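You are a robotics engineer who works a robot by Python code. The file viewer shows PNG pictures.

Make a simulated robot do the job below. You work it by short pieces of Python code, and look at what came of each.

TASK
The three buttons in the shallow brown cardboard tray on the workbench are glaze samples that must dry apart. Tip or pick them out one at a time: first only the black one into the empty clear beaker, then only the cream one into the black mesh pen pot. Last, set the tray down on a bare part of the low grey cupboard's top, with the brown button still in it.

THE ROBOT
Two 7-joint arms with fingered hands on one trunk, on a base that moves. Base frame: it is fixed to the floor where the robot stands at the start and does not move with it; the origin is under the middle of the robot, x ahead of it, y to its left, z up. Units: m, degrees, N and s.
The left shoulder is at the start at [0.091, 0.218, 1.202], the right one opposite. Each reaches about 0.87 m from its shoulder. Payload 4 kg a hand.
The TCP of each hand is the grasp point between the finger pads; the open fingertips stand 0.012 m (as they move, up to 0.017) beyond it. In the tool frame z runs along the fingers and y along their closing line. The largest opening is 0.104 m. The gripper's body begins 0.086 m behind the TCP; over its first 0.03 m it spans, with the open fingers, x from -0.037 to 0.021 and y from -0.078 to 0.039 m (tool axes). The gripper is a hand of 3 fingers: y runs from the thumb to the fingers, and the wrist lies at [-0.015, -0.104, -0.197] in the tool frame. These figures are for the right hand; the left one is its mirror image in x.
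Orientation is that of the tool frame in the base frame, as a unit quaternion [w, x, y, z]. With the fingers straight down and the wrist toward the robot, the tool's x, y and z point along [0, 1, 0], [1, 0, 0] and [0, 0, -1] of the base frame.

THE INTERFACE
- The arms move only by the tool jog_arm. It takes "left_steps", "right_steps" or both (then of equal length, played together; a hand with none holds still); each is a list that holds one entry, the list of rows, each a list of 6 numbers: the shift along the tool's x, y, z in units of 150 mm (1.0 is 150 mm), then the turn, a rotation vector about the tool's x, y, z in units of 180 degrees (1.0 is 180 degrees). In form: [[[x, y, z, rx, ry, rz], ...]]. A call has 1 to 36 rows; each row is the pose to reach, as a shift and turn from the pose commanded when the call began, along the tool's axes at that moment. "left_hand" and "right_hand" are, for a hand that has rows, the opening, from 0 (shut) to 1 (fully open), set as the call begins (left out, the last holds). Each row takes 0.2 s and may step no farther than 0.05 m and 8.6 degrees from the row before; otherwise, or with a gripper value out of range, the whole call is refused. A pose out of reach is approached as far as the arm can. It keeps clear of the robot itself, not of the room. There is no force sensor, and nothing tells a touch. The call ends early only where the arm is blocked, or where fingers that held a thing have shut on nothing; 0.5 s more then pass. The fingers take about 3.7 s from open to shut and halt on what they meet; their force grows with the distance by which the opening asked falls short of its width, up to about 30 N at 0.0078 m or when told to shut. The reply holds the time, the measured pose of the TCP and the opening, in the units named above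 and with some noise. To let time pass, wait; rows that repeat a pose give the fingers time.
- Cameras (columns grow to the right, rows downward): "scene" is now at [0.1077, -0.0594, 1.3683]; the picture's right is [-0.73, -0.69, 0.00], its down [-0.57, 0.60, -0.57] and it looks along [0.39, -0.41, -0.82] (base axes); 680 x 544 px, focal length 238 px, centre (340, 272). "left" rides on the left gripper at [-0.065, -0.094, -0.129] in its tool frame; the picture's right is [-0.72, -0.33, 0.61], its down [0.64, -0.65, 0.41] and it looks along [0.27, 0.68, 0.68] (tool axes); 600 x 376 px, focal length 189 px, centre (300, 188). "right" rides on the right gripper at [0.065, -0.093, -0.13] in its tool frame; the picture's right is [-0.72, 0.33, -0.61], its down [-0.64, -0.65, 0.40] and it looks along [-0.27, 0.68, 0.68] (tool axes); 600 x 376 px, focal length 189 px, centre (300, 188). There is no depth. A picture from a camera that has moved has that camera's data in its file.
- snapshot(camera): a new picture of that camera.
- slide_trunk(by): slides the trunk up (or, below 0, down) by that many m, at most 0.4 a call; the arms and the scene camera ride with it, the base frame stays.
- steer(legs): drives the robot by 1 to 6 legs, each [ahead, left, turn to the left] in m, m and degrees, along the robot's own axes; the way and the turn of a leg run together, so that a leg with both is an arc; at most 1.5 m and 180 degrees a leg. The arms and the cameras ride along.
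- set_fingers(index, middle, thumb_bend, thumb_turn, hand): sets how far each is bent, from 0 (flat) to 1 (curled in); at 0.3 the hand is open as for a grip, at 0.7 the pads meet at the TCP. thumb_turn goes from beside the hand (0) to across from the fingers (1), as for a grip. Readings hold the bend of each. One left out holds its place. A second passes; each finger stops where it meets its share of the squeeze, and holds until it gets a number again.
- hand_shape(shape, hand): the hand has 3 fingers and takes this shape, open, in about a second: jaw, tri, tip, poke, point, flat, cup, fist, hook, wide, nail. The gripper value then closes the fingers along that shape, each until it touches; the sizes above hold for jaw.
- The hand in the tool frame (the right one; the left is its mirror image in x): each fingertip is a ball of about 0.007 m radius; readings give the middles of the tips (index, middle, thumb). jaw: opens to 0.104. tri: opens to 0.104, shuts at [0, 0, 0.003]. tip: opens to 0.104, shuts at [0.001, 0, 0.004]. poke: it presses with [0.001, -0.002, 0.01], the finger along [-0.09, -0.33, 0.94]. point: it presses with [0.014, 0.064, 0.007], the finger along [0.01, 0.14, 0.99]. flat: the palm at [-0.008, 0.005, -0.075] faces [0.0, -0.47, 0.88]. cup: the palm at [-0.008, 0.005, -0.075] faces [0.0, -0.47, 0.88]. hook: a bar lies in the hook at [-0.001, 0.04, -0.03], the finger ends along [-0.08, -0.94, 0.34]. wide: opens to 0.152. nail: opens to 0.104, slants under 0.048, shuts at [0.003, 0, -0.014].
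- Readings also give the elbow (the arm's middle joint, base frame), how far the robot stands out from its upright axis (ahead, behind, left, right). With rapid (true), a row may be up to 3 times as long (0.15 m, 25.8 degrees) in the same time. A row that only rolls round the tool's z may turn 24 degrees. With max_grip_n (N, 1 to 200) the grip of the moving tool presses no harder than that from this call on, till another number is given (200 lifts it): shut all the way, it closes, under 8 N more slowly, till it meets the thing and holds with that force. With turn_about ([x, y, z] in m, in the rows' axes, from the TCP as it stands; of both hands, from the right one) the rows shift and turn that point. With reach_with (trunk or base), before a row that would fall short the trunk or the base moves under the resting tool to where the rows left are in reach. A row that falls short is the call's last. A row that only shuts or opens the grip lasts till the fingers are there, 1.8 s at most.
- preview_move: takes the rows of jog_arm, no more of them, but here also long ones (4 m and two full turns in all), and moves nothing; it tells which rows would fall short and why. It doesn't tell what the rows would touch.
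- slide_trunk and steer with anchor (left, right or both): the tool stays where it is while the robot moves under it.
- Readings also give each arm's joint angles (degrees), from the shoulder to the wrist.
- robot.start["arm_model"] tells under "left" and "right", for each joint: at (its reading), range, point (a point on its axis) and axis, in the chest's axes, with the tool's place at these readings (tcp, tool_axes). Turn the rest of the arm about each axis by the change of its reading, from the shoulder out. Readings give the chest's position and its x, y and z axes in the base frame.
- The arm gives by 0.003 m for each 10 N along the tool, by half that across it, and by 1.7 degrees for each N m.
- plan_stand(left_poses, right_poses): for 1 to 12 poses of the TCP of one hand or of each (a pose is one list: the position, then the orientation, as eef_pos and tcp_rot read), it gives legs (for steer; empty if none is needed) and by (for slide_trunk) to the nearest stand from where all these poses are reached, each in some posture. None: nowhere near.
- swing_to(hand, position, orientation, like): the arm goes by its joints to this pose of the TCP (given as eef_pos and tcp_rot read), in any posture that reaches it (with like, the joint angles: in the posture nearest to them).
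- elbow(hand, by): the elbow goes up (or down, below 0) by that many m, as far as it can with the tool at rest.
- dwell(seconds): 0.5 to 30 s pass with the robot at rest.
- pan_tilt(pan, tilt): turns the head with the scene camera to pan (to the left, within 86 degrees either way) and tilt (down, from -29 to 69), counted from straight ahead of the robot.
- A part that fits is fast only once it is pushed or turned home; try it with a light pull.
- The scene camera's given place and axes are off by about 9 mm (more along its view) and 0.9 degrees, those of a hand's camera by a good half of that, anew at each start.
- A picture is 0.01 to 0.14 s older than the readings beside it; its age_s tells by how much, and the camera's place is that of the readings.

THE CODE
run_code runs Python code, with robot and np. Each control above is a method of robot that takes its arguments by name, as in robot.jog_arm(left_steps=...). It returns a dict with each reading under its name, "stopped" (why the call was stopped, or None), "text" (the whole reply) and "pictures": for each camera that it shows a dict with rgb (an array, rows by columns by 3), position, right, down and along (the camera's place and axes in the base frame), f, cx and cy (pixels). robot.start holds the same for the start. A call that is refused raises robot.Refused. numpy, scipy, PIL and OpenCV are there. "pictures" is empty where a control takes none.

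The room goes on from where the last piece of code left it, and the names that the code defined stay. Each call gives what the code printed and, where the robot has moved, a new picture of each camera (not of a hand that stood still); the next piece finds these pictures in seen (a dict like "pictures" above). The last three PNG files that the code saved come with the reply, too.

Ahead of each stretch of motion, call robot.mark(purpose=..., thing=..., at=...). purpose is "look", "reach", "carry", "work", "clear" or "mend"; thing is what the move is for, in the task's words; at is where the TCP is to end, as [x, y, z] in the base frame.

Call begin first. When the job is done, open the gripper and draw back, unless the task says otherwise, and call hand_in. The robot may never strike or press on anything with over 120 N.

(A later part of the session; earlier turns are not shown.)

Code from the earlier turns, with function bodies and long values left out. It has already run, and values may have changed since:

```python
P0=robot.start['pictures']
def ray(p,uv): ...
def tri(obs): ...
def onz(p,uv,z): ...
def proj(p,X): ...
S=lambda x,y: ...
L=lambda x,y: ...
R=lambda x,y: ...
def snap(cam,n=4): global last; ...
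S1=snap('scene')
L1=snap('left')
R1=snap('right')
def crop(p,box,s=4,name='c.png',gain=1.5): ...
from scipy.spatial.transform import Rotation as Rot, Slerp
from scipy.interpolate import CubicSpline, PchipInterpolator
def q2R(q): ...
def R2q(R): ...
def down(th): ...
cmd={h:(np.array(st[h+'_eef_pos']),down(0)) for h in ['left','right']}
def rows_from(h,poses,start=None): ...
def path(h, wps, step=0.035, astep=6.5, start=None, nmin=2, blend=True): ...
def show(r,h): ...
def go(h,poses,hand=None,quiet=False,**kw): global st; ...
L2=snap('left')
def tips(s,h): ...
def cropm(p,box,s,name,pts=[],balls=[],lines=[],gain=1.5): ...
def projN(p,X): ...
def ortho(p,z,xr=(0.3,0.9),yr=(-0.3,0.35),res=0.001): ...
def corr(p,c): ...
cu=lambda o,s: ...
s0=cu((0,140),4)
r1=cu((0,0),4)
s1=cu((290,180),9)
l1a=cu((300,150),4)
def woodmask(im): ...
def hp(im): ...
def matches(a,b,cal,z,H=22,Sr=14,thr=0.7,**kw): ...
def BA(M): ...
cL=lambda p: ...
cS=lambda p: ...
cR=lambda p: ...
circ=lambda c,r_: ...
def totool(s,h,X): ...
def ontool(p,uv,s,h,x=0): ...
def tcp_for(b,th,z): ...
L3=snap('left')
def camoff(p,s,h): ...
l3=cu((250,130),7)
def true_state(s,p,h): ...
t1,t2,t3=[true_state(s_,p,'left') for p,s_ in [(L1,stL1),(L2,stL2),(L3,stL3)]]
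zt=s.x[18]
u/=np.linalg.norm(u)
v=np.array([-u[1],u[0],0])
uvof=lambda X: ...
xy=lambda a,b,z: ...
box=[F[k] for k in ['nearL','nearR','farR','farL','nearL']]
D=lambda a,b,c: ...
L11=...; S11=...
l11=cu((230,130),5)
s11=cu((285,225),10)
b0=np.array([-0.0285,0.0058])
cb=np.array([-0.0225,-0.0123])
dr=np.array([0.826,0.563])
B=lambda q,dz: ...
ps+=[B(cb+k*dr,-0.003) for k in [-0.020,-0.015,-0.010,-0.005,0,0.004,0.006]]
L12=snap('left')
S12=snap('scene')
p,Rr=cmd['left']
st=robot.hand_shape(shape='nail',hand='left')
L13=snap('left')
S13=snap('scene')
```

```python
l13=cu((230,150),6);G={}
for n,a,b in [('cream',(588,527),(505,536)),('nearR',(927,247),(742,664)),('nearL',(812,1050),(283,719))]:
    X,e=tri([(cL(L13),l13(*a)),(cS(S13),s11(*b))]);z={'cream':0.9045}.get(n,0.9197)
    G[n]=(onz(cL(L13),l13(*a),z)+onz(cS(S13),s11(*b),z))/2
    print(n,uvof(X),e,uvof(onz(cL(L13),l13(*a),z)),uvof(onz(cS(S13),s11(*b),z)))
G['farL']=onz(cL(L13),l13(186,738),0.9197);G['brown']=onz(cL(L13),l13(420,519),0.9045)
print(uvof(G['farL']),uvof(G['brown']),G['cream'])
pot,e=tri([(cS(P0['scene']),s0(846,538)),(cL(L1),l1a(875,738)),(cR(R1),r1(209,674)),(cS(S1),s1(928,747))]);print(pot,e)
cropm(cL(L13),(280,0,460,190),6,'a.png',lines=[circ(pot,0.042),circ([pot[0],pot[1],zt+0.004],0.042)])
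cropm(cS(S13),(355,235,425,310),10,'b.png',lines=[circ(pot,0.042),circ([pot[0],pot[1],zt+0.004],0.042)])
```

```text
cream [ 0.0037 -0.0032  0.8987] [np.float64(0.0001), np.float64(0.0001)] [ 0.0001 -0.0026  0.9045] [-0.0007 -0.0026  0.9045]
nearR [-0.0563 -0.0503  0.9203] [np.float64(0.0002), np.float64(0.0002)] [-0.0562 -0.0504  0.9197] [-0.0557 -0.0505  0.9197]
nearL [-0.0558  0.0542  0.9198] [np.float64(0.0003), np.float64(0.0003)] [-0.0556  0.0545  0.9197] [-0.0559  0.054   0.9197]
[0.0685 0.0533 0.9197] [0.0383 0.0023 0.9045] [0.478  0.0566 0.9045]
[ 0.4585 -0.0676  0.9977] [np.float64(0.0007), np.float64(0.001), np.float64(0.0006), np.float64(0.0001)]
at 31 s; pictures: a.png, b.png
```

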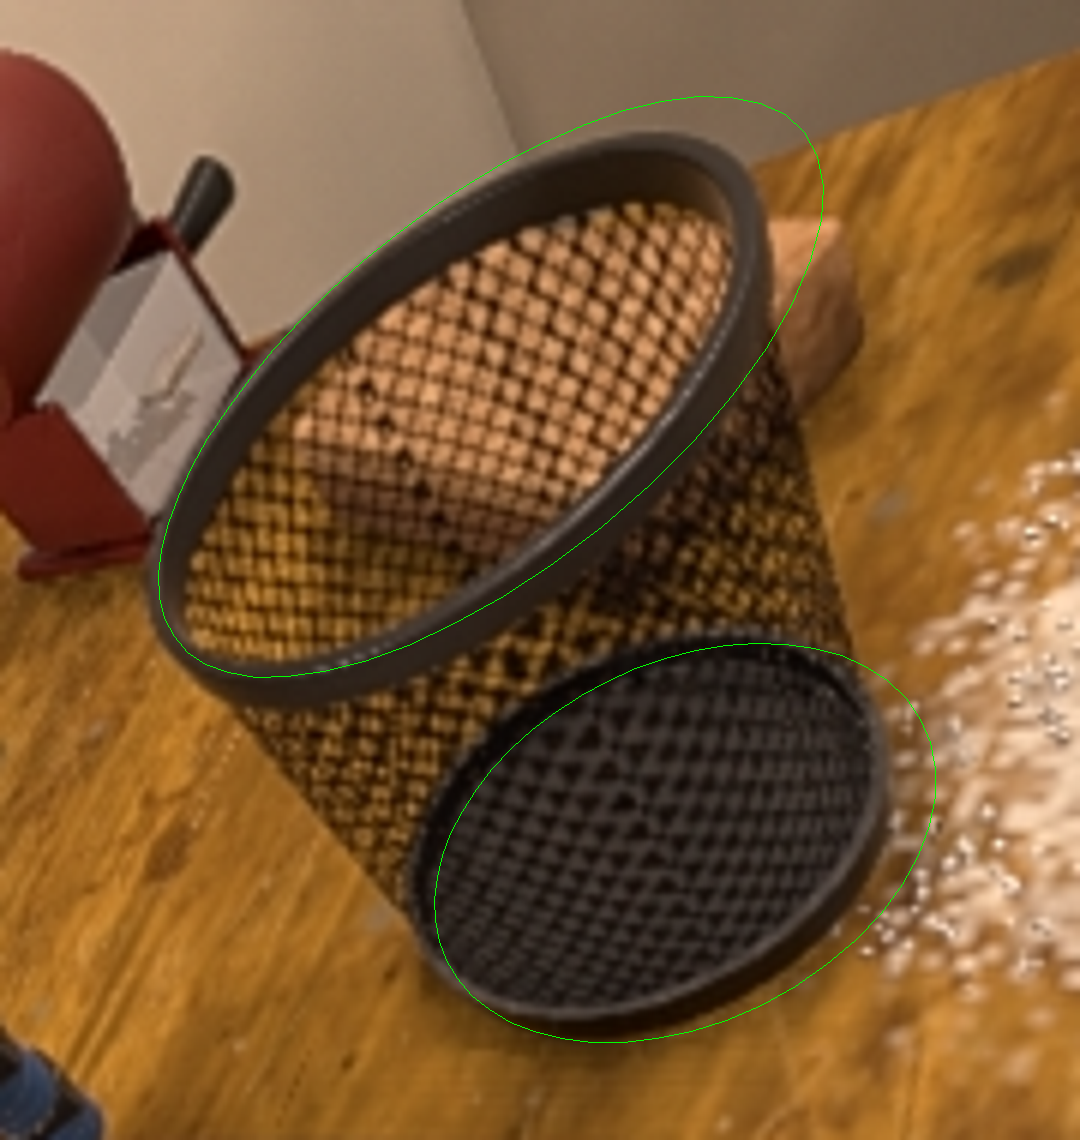

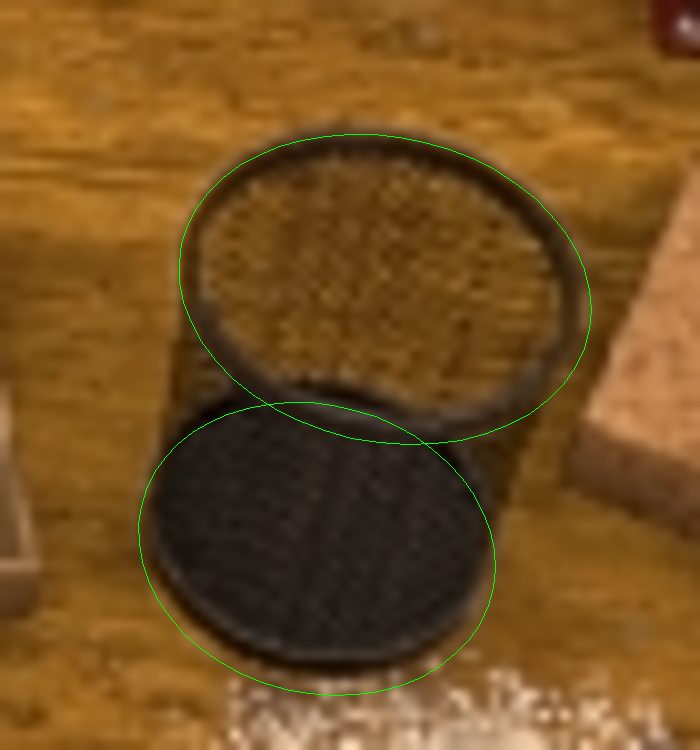

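```python
TH=-27
tg=tcp_for(G['cream'],TH,0.917)-[0.0005,0.001,0]
p,Rr=cmd['left']
zs=[0.945,0.944,0.943,0.942,0.941,0.940,0.9385,0.937,0.935,0.932,0.927,0.921,0.917]
ps=[]
for i,z in enumerate(zs):
    k=min(1,(i+1)/10);q=p+(tg-p)*k;q[2]=z;ps.append((q,down(-33+(TH+33)*k)))
robot.mark(purpose='reach',thing='cream button',at=[float(tg[0]),float(tg[1]),0.896])
go('left',ps,hand=0.31)
L14=snap('left');t14=true_state(st,L14,'left');print(t14['left_eef_pos'])
cropm(cL(L14),(250,130,430,310),7,'a.png',balls=[(t,0.007) for t in tips(t14,'left')],lines=[circ(G['cream'],0.0105)])
```

```text
t 34.1 stopped None
  eef_pos [0.4809, 0.0564, 0.9179]
  tcp_rot [-0.001, 0.853, 0.521, -0.002]
  opening 0.0331
  shape nail
  bend [0.69, 0.93, 0.5, 1.0]
  fingertips [[-0.0017, 0.0246, -0.0138], [0.0093, -0.0021, -0.0471], [-0.0024, -0.0244, -0.0144]]
  joint angles [39.4, 43.8, -43.4, 128.3, 38.6, -84.3, 44.2]
  elbow [0.2879, 0.4061, 1.018]
  cmd [0.4788 0.0571 0.917 ] err [ 0.0021 -0.0007  0.0009] ang [-0.0221  0.2554 -0.168 ] chest [0.003, -0.0007, 1.1785]
[0.4807 0.0565 0.9193]
at 34 s; pictures: scene, left, a.png
```

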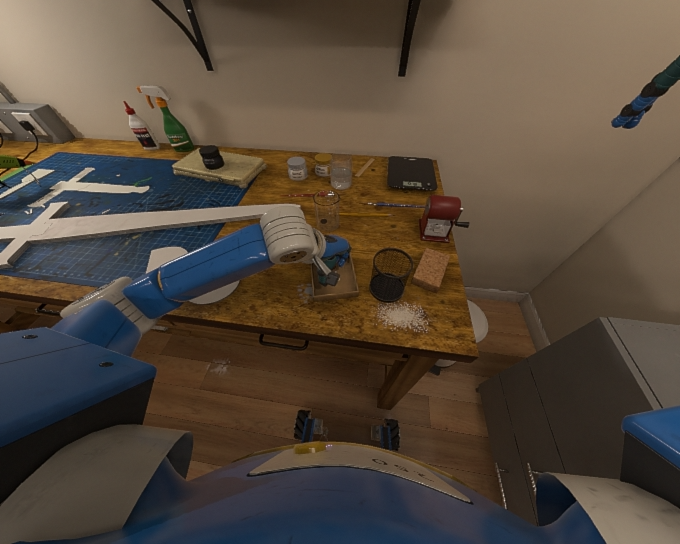

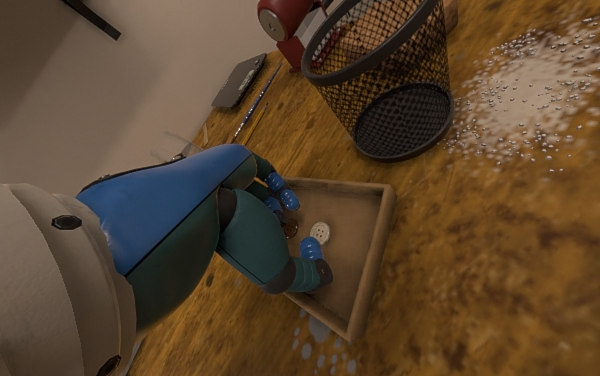

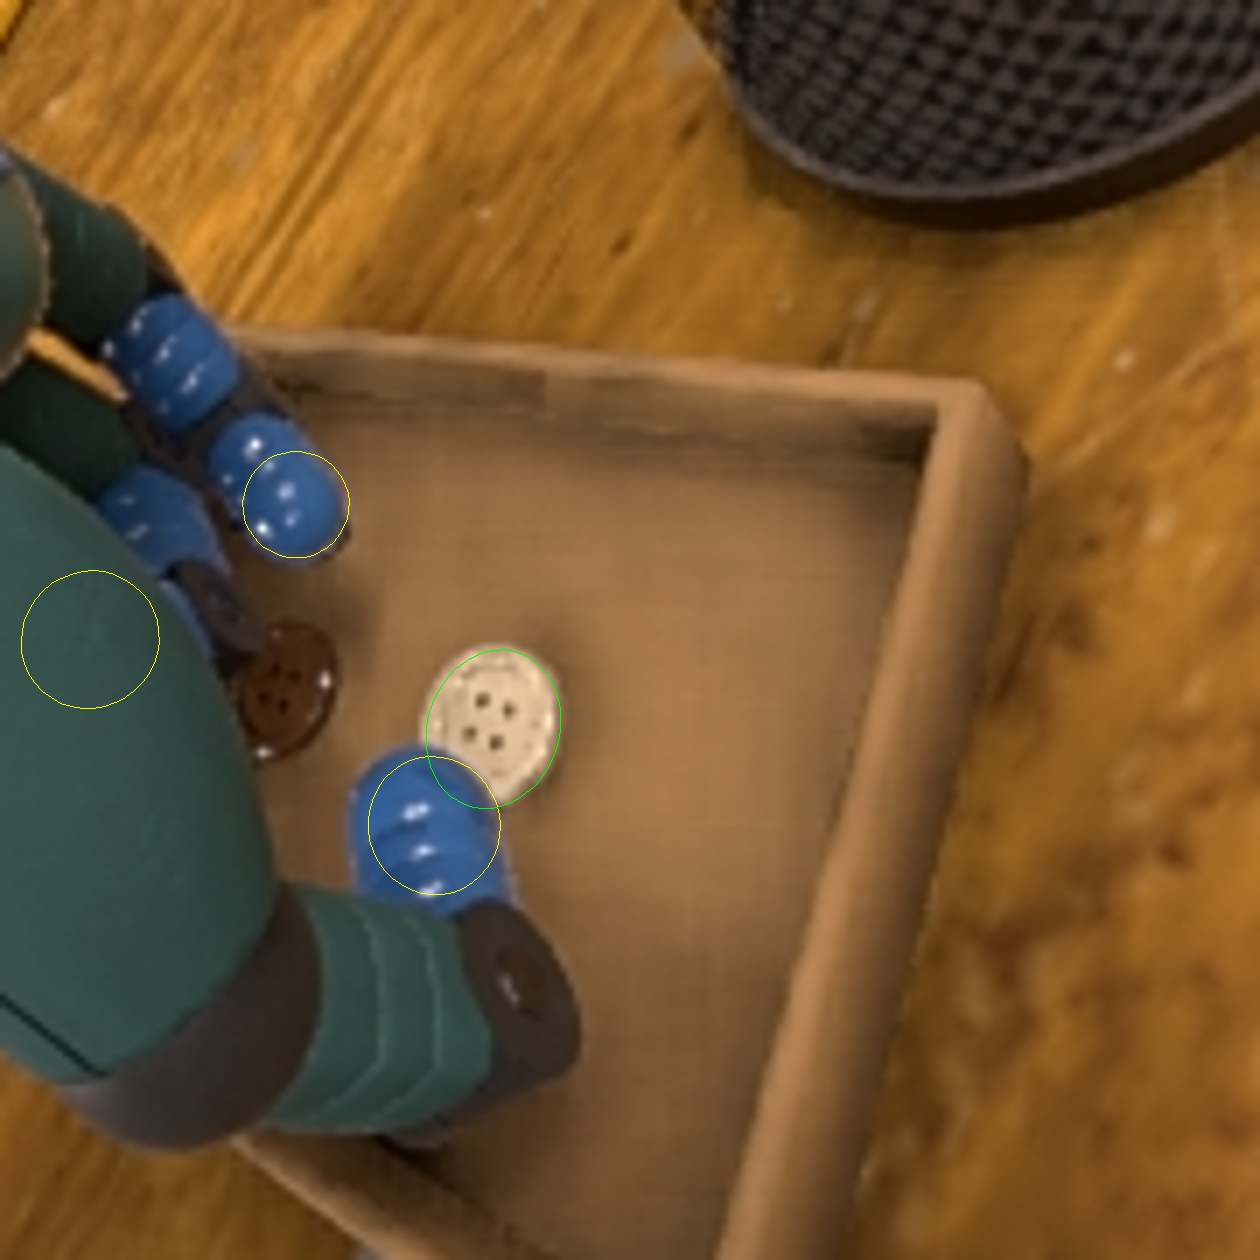

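```python
dd=totool(t3,'left',onz(cL(L3),l3(490,721),0.9045))-totool(t3,'left',onz(cL(L3),l3(498,705),0.9045));print(dd)
p,Rr=cmd['left'];d=Rr.apply([-0.0018+dd[0],0.0005+dd[1],0])
go('left',[(p+d*k+[0,0,-z],Rr) for k,z in [(0.6,0.005),(1,0.012),(1,0.018),(1,0.022),(1,0.024)]])
L15=snap('left')
cropm(cL(L15),(250,150,400,300),8,'a.png')
```

```text
[ 0.002  -0.0012  0.    ]
t 35.3 stopped None
  eef_pos [0.479, 0.0586, 0.8957]
  tcp_rot [0.001, 0.853, 0.521, 0.0]
  opening 0.0334
  shape nail
  bend [0.7, 0.93, 0.5, 1.0]
  fingertips [[-0.0018, 0.023, -0.0152], [0.0093, -0.0021, -0.0471], [-0.0024, -0.0244, -0.0144]]
  joint angles [37.6, 44.2, -45.7, 127.1, 35.9, -81.1, 44.2]
  elbow [0.2775, 0.4092, 1.009]
  cmd [0.4783 0.0576 0.893 ] err [0.0007 0.001  0.0027] ang [-0.0978 -0.0599 -0.168 ] chest [0.0003, -0.002, 1.18]
at 35 s; pictures: scene, left, a.png
```

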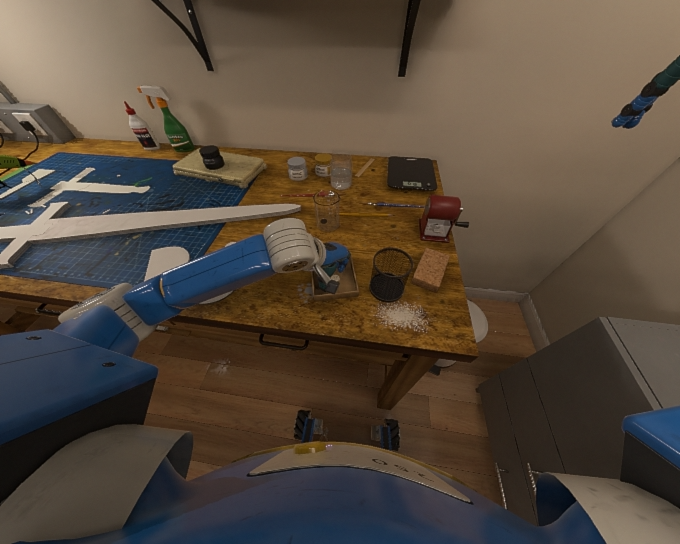

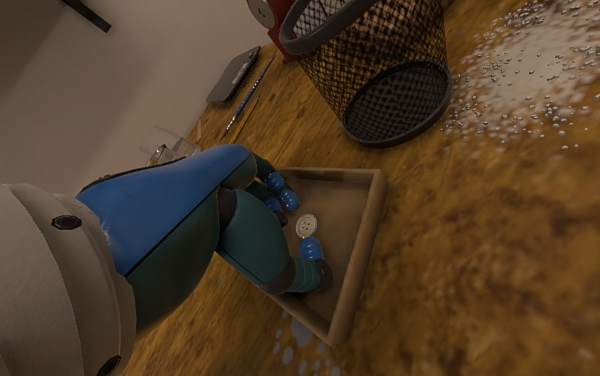

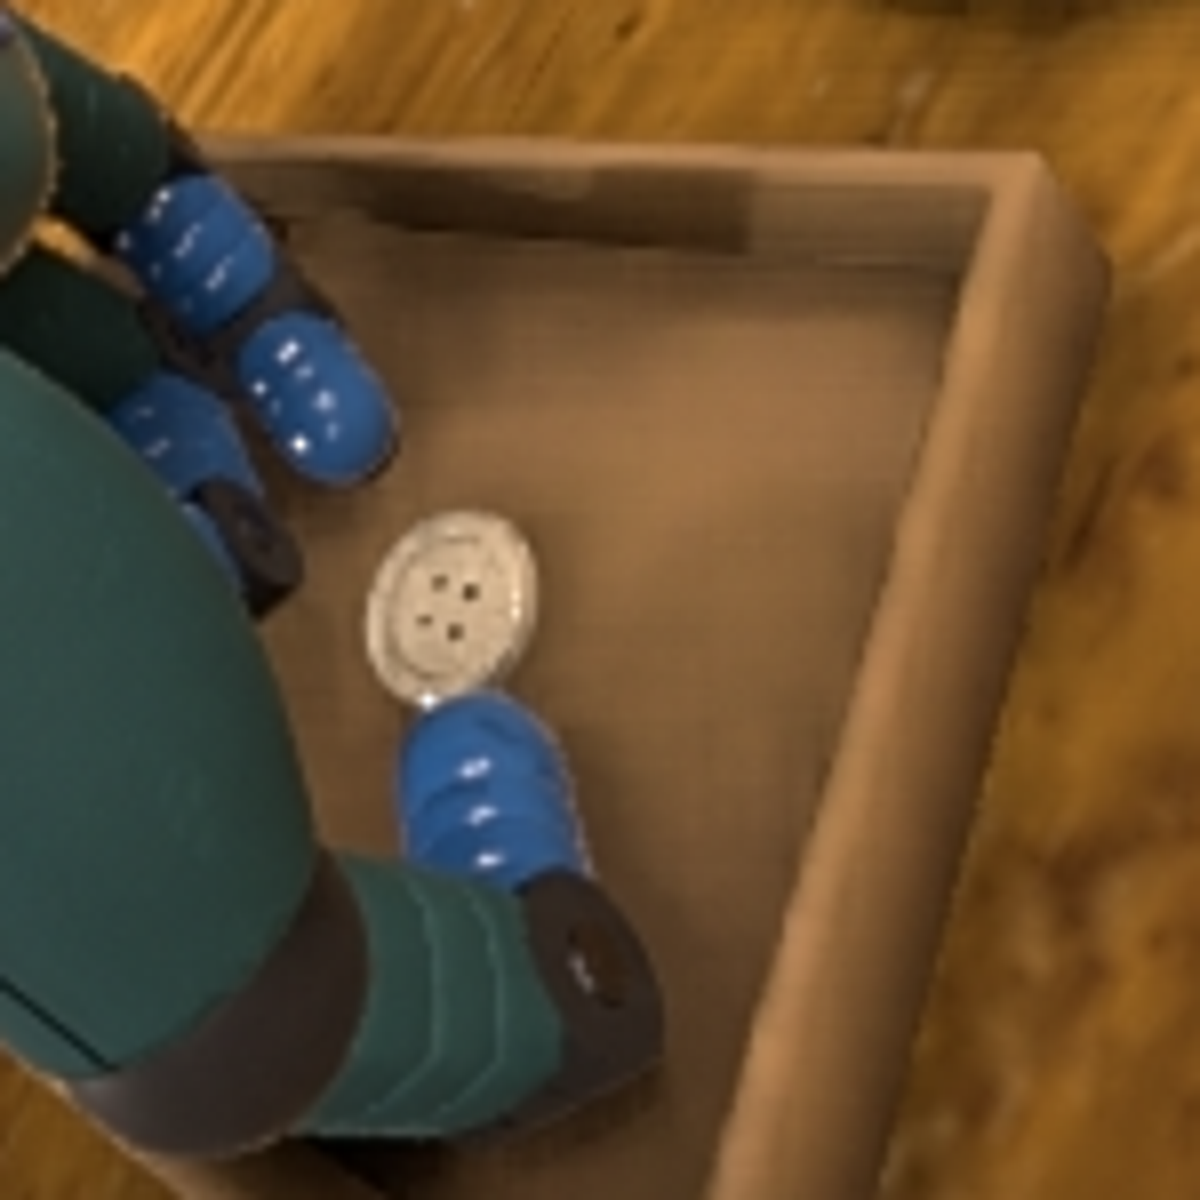

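```python
p,Rr=cmd['left']
go('left',[(p+[0,0,0.0004],Rr),(p+[0,0,0.0004],Rr)],hand=0.0,max_grip_n=5)
cropm(cL(snap('left')),(250,150,400,300),6,'a.png')
pot=np.array([0.463,-0.067,0.998])
if 0.013<st['left_opening']<0.023:
    robot.mark(purpose='carry',thing='cream button',at=list(map(float,tcp_for(pot,-45,1.001))))
    p,Rr=cmd['left']
    go('left',[(p+[0,0,z],Rr) for z in [0.005,0.012,0.02,0.028,0.036,0.044]])
    L16=snap('left');cropm(cL(L16),(250,150,400,300),6,'b.png')
    tb=tcp_for(pot,-45,1.001)
    ps=path('left',[([0.478,0.052,1.005],down(-30)),([0.474,0.015,1.028],down(-35)),(tb+[0.001,0.012,0.022],down(-44)),(tb,down(-45))],step=0.022)
    print(robot.preview_move(left_steps=[rows_from('left',ps)])['text'])
```

```text
t 37.6 stopped None
  eef_pos [0.4787, 0.0584, 0.8962]
  tcp_rot [0.003, 0.854, 0.52, 0.0]
  opening 0.0165
  shape nail
  bend [0.74, 0.97, 0.5, 1.0]
  fingertips [[-0.0037, 0.011, -0.014], [0.0091, -0.0029, -0.0534], [-0.0023, -0.0206, -0.015]]
  joint angles [37.6, 44.2, -45.6, 127.2, 35.9, -81.0, 44.2]
  elbow [0.278, 0.4098, 1.0113]
  cmd [0.4783 0.0576 0.8934] err [0.0004 0.0008 0.0028] ang [-0.2932 -0.1796 -0.3256] chest [0.0002, -0.0019, 1.1799]
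t 39.2 stopped None
  eef_pos [0.4805, 0.057, 0.9393]
  tcp_rot [0.0, 0.853, 0.521, -0.002]
  opening 0.0154
  shape nail
  bend [0.74, 0.99, 0.5, 1.0]
  fingertips [[-0.003, 0.0123, -0.0129], [0.0087, -0.0029, -0.0557], [-0.0023, -0.0206, -0.015]]
  joint angles [41.7, 44.5, -42.0, 129.1, 41.4, -86.3, 44.9]
  elbow [0.2956, 0.4056, 1.0291]
  cmd [0.4783 0.0576 0.9374] err [ 0.0022 -0.0006  0.0019] ang [-0.1198  0.1955 -0.168 ] chest [0.0026, -0.0006, 1.1783]
every row is in reach
left fingertips at the last pose, as now bent (base frame): [[0.472, -0.076, 1.015], [0.47, -0.057, 1.058], [0.45, -0.053, 1.017]]
at 39 s; pictures: scene, left, a.png, b.png
```

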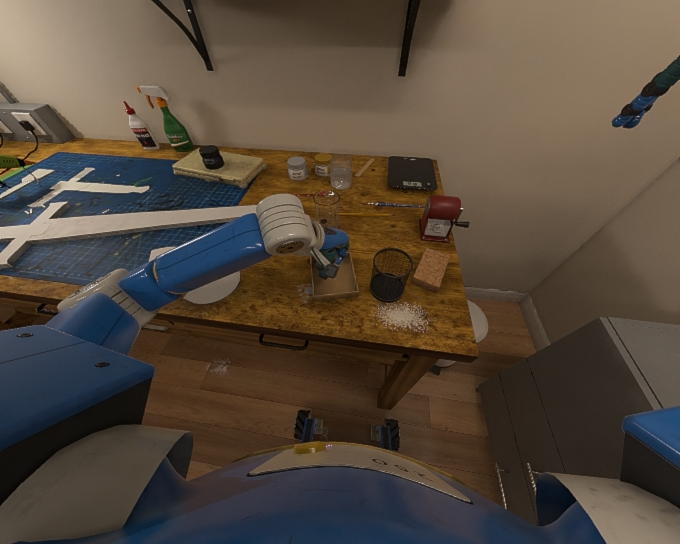

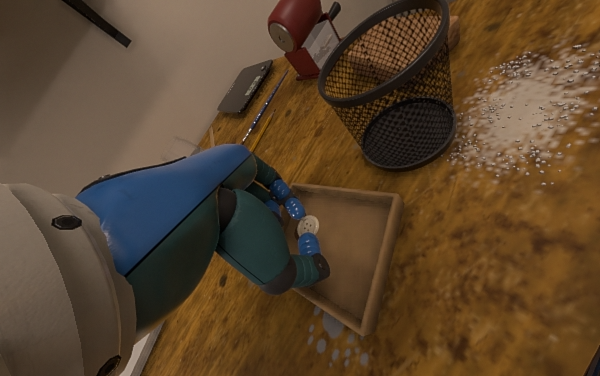

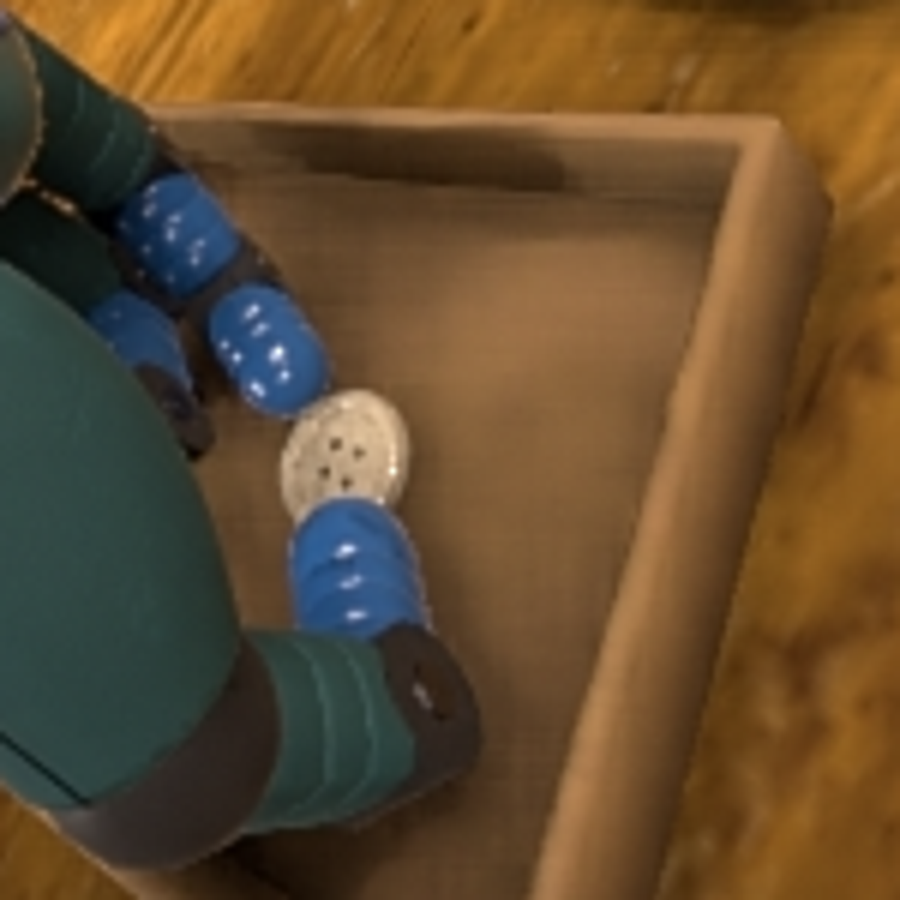

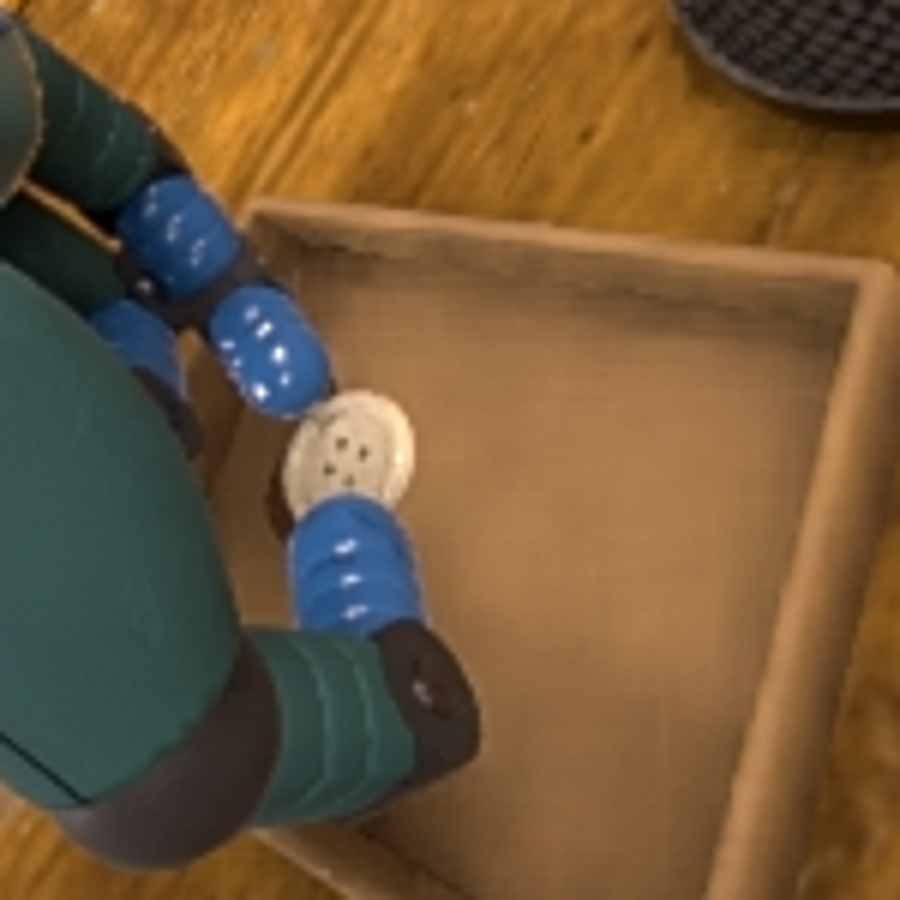

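```python
go('left',ps)
L17=snap('left');S17=snap('scene');R17=snap('right')
cropm(cL(L17),(220,130,440,340),5,'a.png',lines=[circ(pot,0.04)])
cropm(cS(S17),(290,180,430,320),8,'b.png',lines=[circ(pot,0.04)])
```

```text
t 42.1 stopped None
  eef_pos [0.4664, -0.0659, 1.0032]
  tcp_rot [0.001, 0.924, 0.383, -0.002]
  opening 0.0158
  shape nail
  bend [0.74, 1.0, 0.5, 1.0]
  fingertips [[-0.003, 0.0123, -0.0129], [0.0092, -0.0031, -0.0567], [-0.0023, -0.0206, -0.015]]
  joint angles [58.5, 29.1, -46.1, 119.9, 50.2, -88.8, 38.7]
  elbow [0.3723, 0.3099, 1.0611]
  cmd [ 0.4648 -0.0659  1.001 ] err [0.0016 0.     0.0022] ang [-0.1935  0.1678  0.0282] chest [0.0029, -0.0011, 1.1783]
at 42 s; pictures: scene, left, a.png, b.png
```

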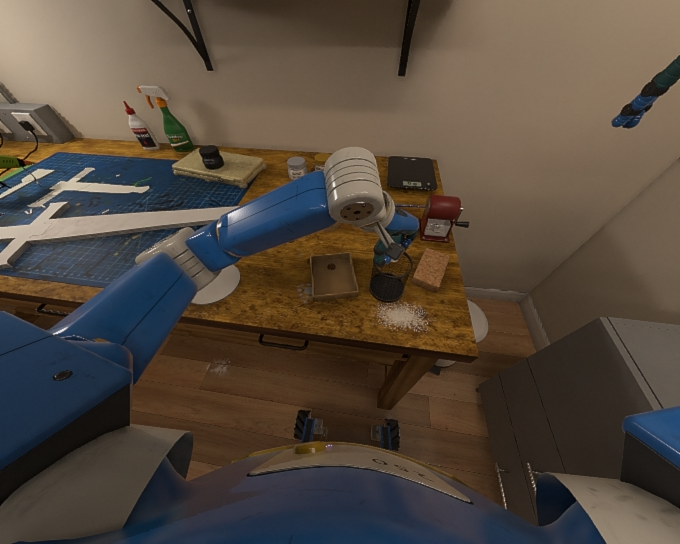

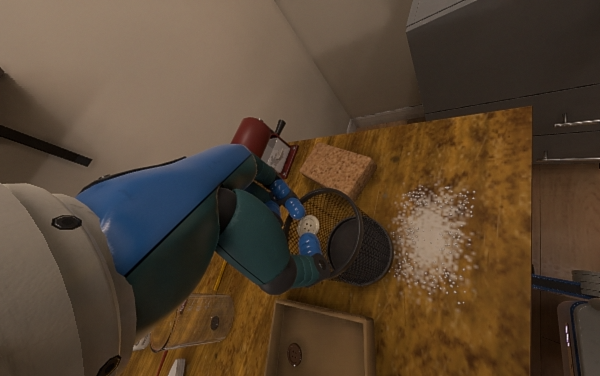

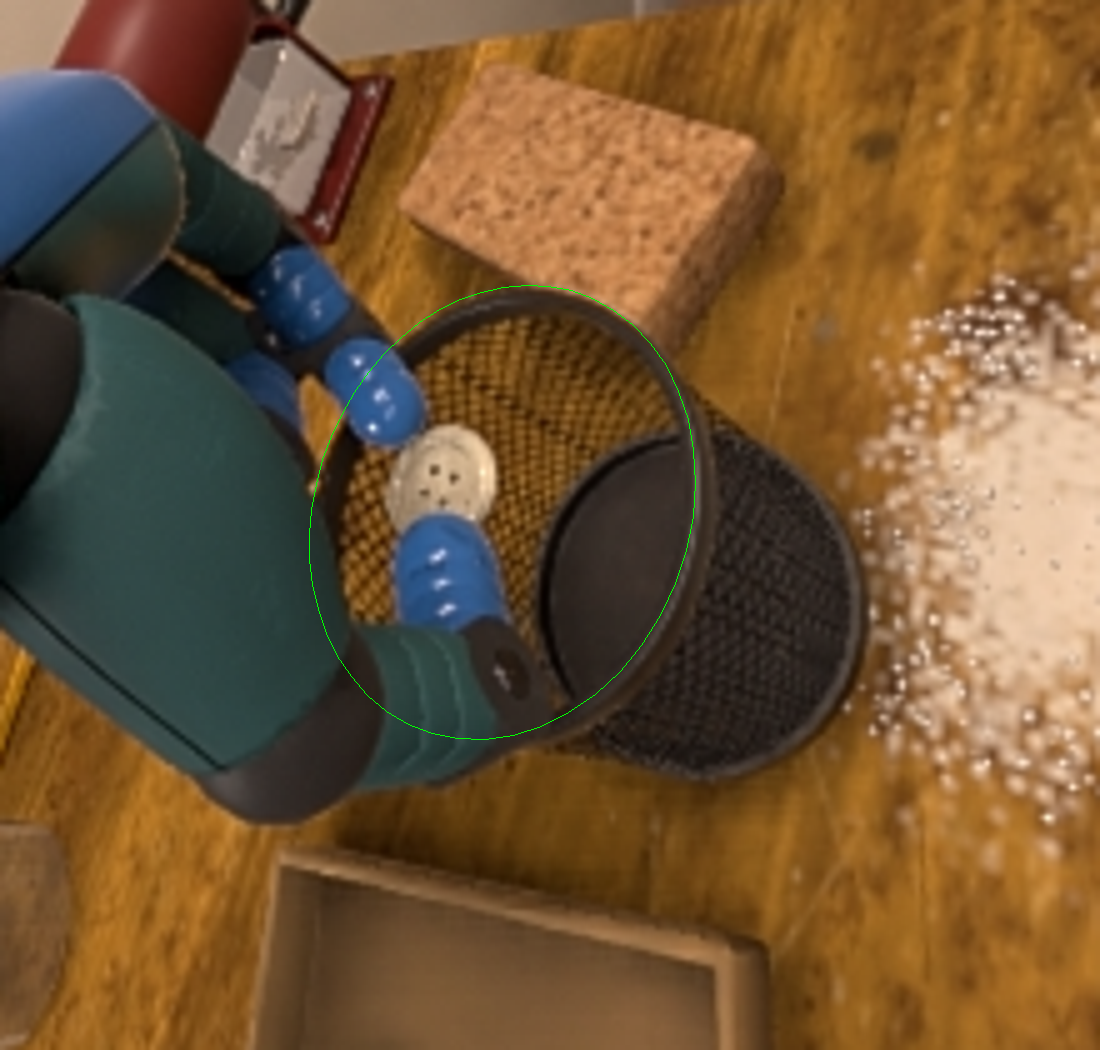

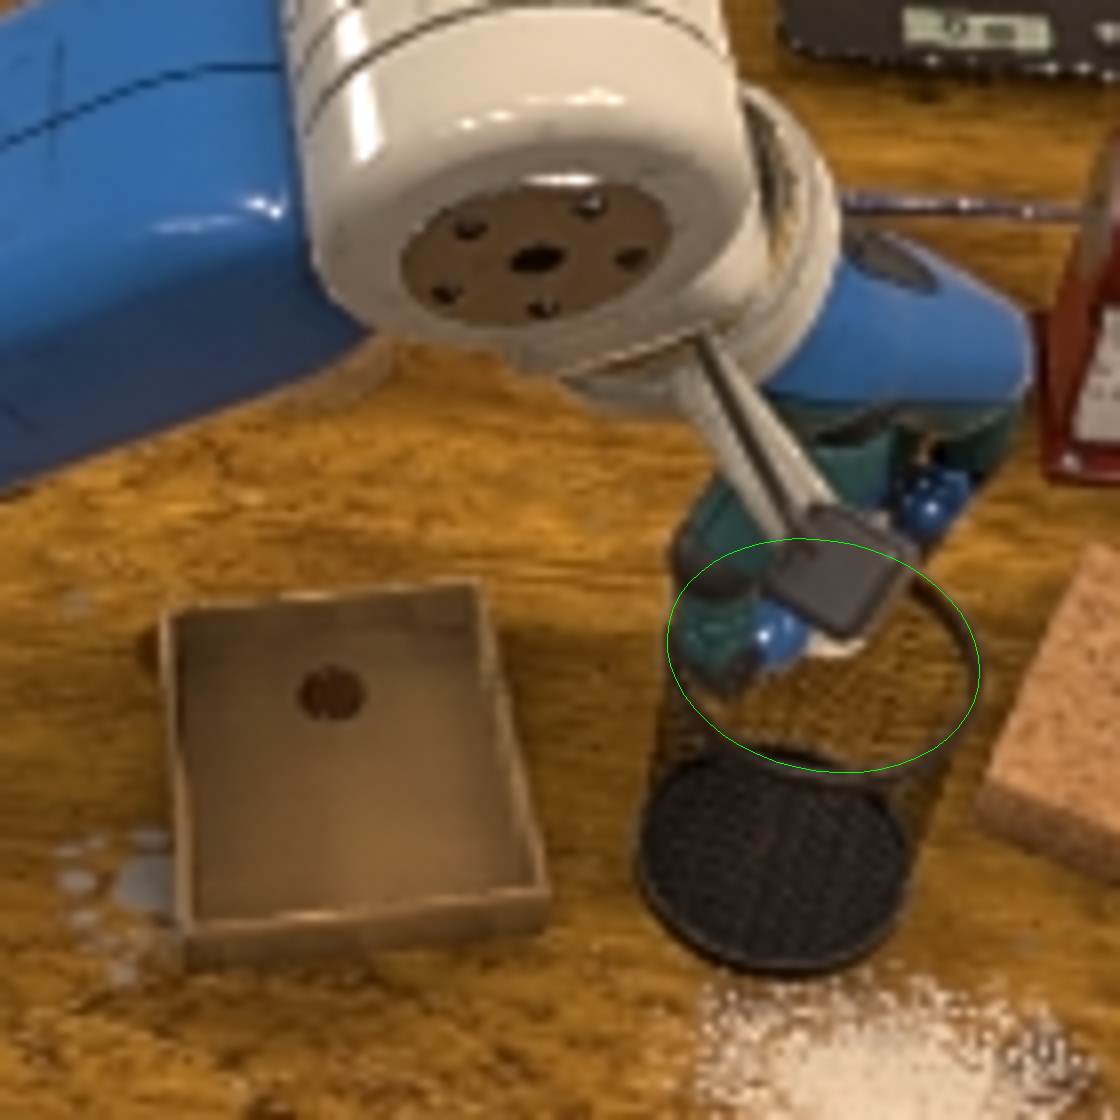

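```python
robot.mark(purpose='clear',thing='cream button',at=list(map(float,cmd['left'][0])))
go('left',[cmd['left']],hand=0.31)
L18=snap('left');S18=snap('scene');R18=snap('right')
cropm(cL(L18),(220,130,440,340),5,'a.png')
cropm(cS(S18),(290,180,430,320),9,'b.png')
crop(L2,(280,0,600,140),4,'c.png')
print(st['text'])
```

```text
t 43.1 stopped None
  eef_pos [0.466, -0.0662, 1.0031]
  tcp_rot [0.001, 0.924, 0.383, -0.002]
  opening 0.0319
  shape nail
  bend [0.69, 0.94, 0.5, 1.0]
  fingertips [[-0.002, 0.0227, -0.0131], [0.0088, -0.0046, -0.0491], [-0.0006, -0.0236, -0.015]]
  joint angles [58.5, 29.1, -46.1, 119.9, 50.1, -88.8, 38.8]
  elbow [0.3723, 0.3099, 1.0611]
  cmd [ 0.4648 -0.0659  1.001 ] err [ 0.0012 -0.0003  0.0021] ang [-0.1935  0.1678  0.0282] chest [0.0026, -0.0015, 1.1793]
t: 43.1
left_eef_pos: [0.466, -0.0662, 1.0031]
left_tcp_rot: [0.001, 0.924, 0.383, -0.002]
left_opening: 0.0319
left_shape: nail
left_bend: [0.69, 0.94, 0.5, 1.0]
left_fingertips: [[-0.002, 0.0227, -0.0131], [0.0088, -0.0046, -0.0491], [-0.0006, -0.0236, -0.015]]
left_joint angles: [58.5, 29.1, -46.1, 119.9, 50.1, -88.8, 38.8]
left_elbow: [0.3723, 0.3099, 1.0611]
right_eef_pos: [0.4631, -0.3369, 1.2448]
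right_tcp_rot: [-0.001, 0.707, 0.707, 0.0]
right_opening: 0.1037
right_shape: jaw
right_bend: [0.3, 0.3, 0.3, 0.97]
right_fingertips: [[0.0048, 0.0582, 0.0027], [-0.0107, 0.0592, 0.0043], [-0.0008, -0.0589, 0.0025]]
right_joint angles: [54.5, 99.1, -12.2, 115.2, 96.9, -90.8, 38.3]
right_elbow: [0.1477, -0.5271, 1.2742]
left joints allow a turn about the tool's z of: [200.0, -130.0]
trunk travel left (down, up): [-0.595, 0.345]
robot x, y, heading: [0.001, -0.0009, -0.1]
stands out: [0.54, 0.305, 0.377, 0.599]
chest position: [0.0026, -0.0015, 1.1793]
chest axes: [[1.0, 0.0, -0.0022], [0.0, 1.0, 0.0014], [0.0022, -0.0014, 1.0]]
head pan, tilt: [5.1, 51.9]
at 43 s; pictures: scene, left, a.png, b.png, c.png
```

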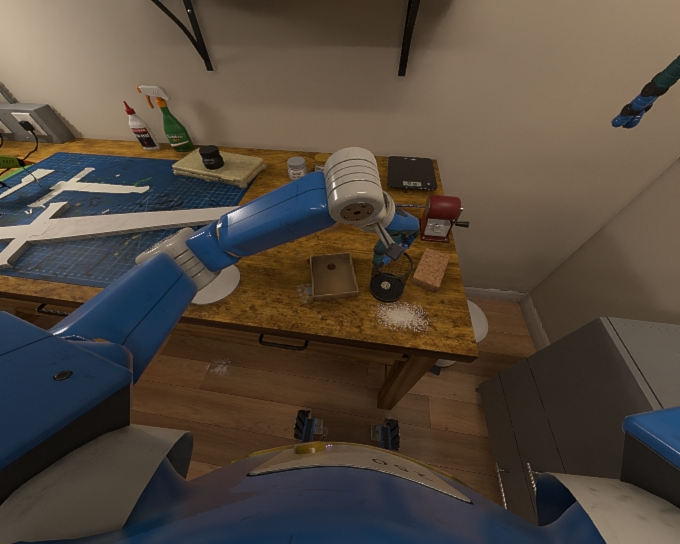

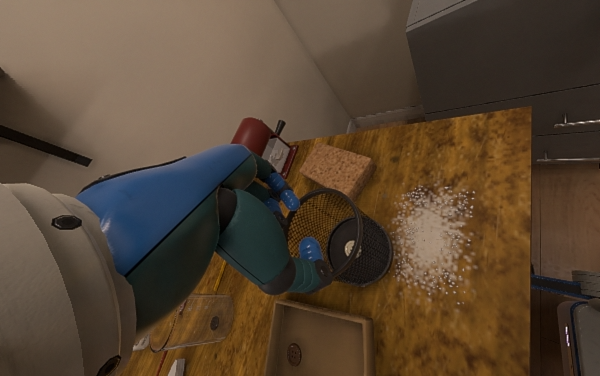

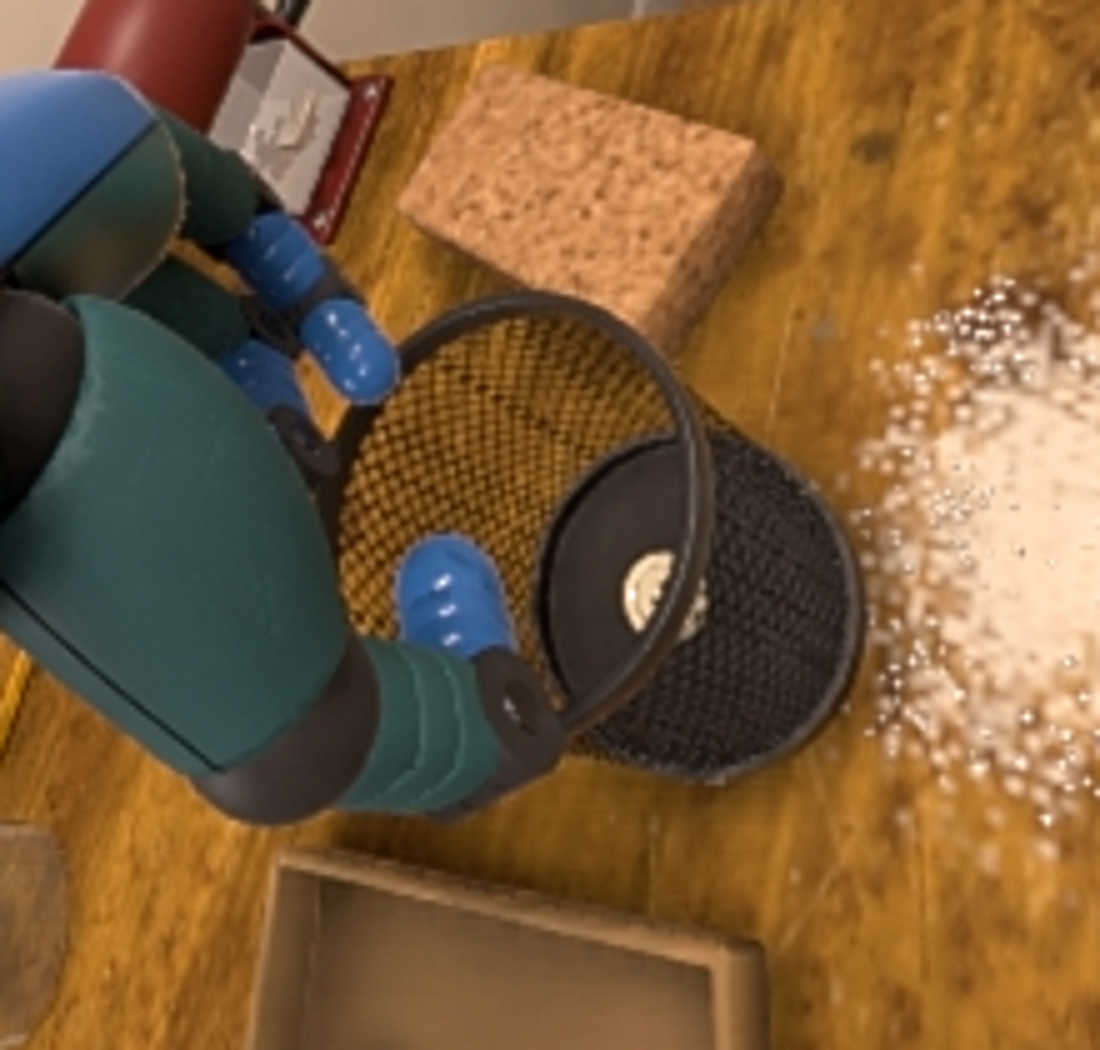

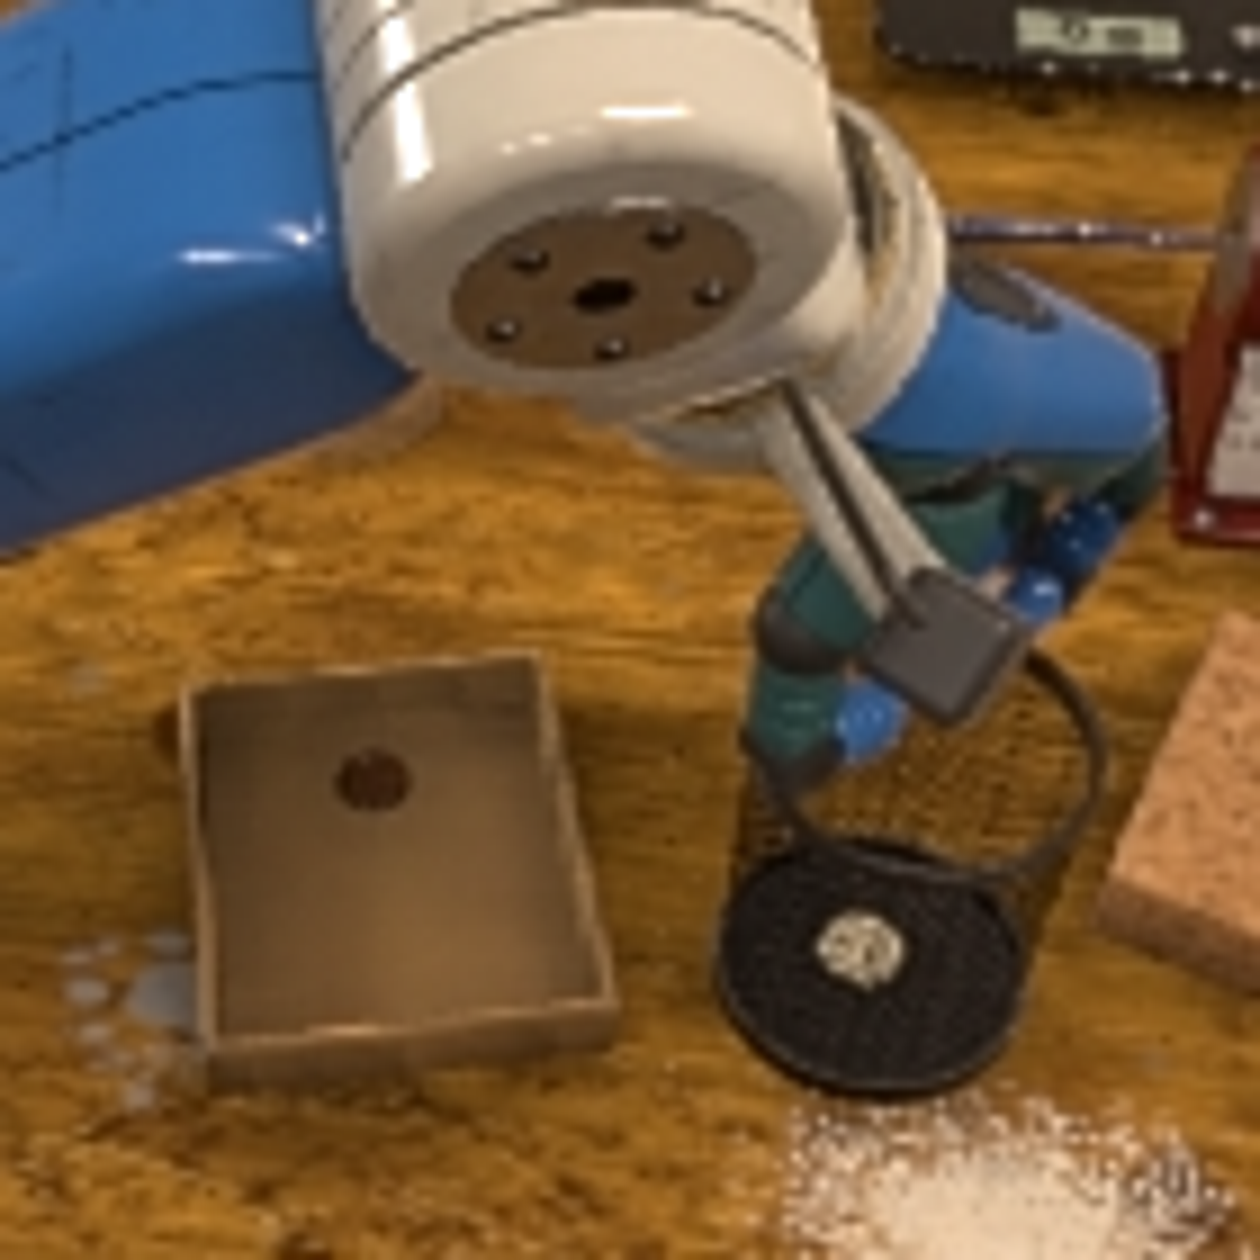

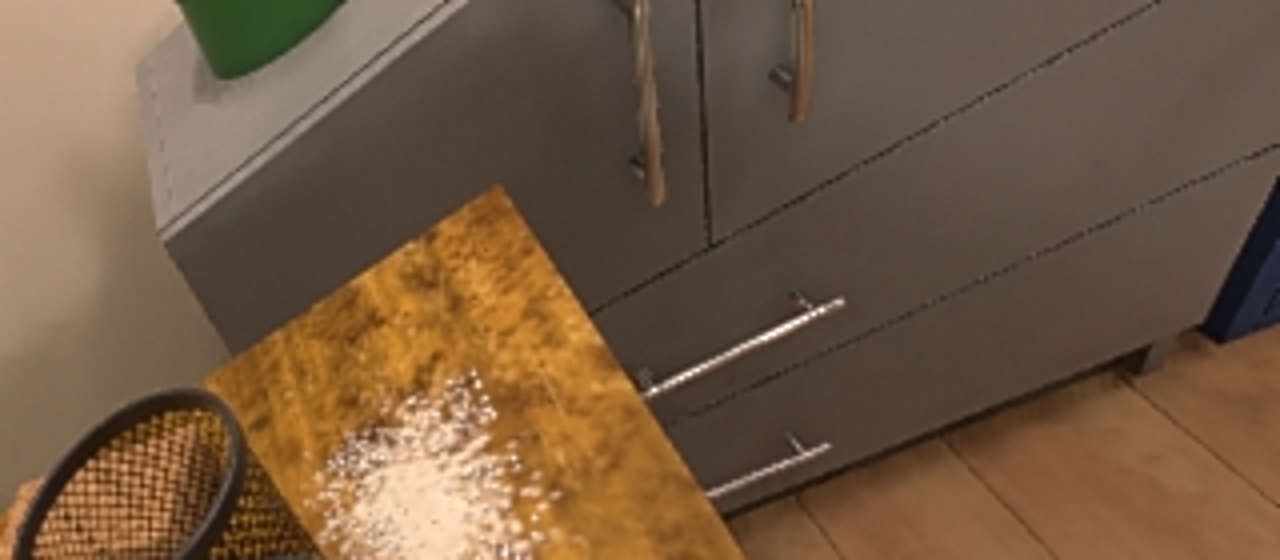

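```python
print('cream',tri([(cL(L18),(220+666/5,130+598/5)),(cS(S18),s1(861,950))]))
C={n:onz(cS(S18),s1(*q),0.9197) for n,q in {'farL':(179,687),'farR':(541,652),'nearR':(618,1006),'nearL':(203,1051)}.items()}
print({k:uvof(x) for k,x in C.items()})
tc2=np.mean(list(C.values()),0);u2=C['farL']+C['farR']-C['nearL']-C['nearR'];TT=np.degrees(np.arctan2(u2[1],u2[0]));print(tc2,TT)
cc,e=tri([(cS(P0['scene']),(290+438/5,130+376/5)),(cR(R1),(150+682/5,220+496/5)),(cL(L2),(280+162/4,243/4)),(cS(S18),(599.5,317))]);print('corner',cc,e)
for n,q in {'back corner':(138,66),'green base':(228,79),'green base2':(300,45),'green base 3':(343,2),'front':(466,0)}.items(): print(n,onz(cL(L2),(280+q[0]/4,q[1]/4),cc[2]))
print(onz(cS(P0['scene']),(290+760/5,130+155/5),cc[2]))
def pathn(h,wps,n,step=0.035,astep=6.5):
    p0,R0=cmd[h]
    ps=np.array([p0]+[w[0] for w in wps],float);Rs=Rot.concatenate([R0]+[w[1] for w in wps])
    d=np.maximum(np.linalg.norm(np.diff(ps,axis=0),axis=1)/step,np.degrees((Rs[:-1].inv()*Rs[1:]).magnitude())/astep)+1e-6
    s=np.r_[0,np.cumsum(d)];f=PchipInterpolator(s,ps);sl=Slerp(s,Rs)
    w=np.ones(n);w[0]=w[-1]=0.25;w[1]=w[-2]=0.55;w[2]=w[-3]=0.85
    return [(f(x),sl(x)) for x in np.clip(np.cumsum(w)/w.sum()*s[-1],0,s[-1])]
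pl=pathn('left',[([0.468,-0.04,1.04],down(-44)),([0.49,0.38,1.08],down(-20))],17)
pr=pathn('right',[([0.478,-0.03,1.12],down(10)),([tc2[0],tc2[1]-0.008,1.02],down(TT)),([tc2[0],tc2[1],0.95],down(TT))],17)
print(robot.preview_move(left_steps=[rows_from('left',pl)],right_steps=[rows_from('right',pr)])['text'])
ex=[([tc2[0],tc2[1],0.90],down(TT)),([tc2[0],tc2[1],1.05],down(TT)),([0.5,-0.35,1.05],down(-25)),([0.38,-0.78,0.95],down(-70)),([0.38,-0.78,0.78],down(-70))]
print(robot.preview_move(left_steps=[rows_from('left',pl+[pl[-1]]*5)],right_steps=[rows_from('right',pr+ex)])['text'])
```

```text
cream (array([ 0.4677, -0.0651,  0.9043]), [np.float64(0.0008), np.float64(0.0008)])
{'farL': array([0.0674, 0.0541, 0.9197]), 'farR': array([ 0.0662, -0.0499,  0.9197]), 'nearR': array([-0.0568, -0.0496,  0.9197]), 'nearL': array([-0.0556,  0.0551,  0.9197])}
[0.4823 0.0627 0.9197] 12.764345449040151
corner [ 0.4925 -0.6467  0.7945] [np.float64(0.0014), np.float64(0.0012), np.float64(0.001), np.float64(0.0007)]
back corner [ 0.4697 -1.0623  0.7945]
green base [ 0.3899 -0.8359  0.7945]
green base2 [ 0.327  -0.7793  0.7945]
green base 3 [ 0.2843 -0.7876  0.7945]
front [ 0.2294 -0.6345  0.7945]
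[ 0.4709 -1.0667  0.7945]
every row is in reach
left fingertips at the last pose, as now bent (base frame): [[0.512, 0.371, 1.094], [0.49, 0.39, 1.13], [0.468, 0.388, 1.096]]
right fingertips at the last pose, as now bent (base frame): [[0.536, 0.082, 0.949], [0.541, 0.066, 0.948], [0.424, 0.05, 0.95]]
every row is in reach
left fingertips at the last pose, as now bent (base frame): [[0.512, 0.371, 1.094], [0.49, 0.39, 1.13], [0.468, 0.388, 1.096]]
right fingertips at the last pose, as now bent (base frame): [[0.404, -0.832, 0.779], [0.389, -0.839, 0.778], [0.359, -0.724, 0.78]]
at 43 s; pictures: scene
```

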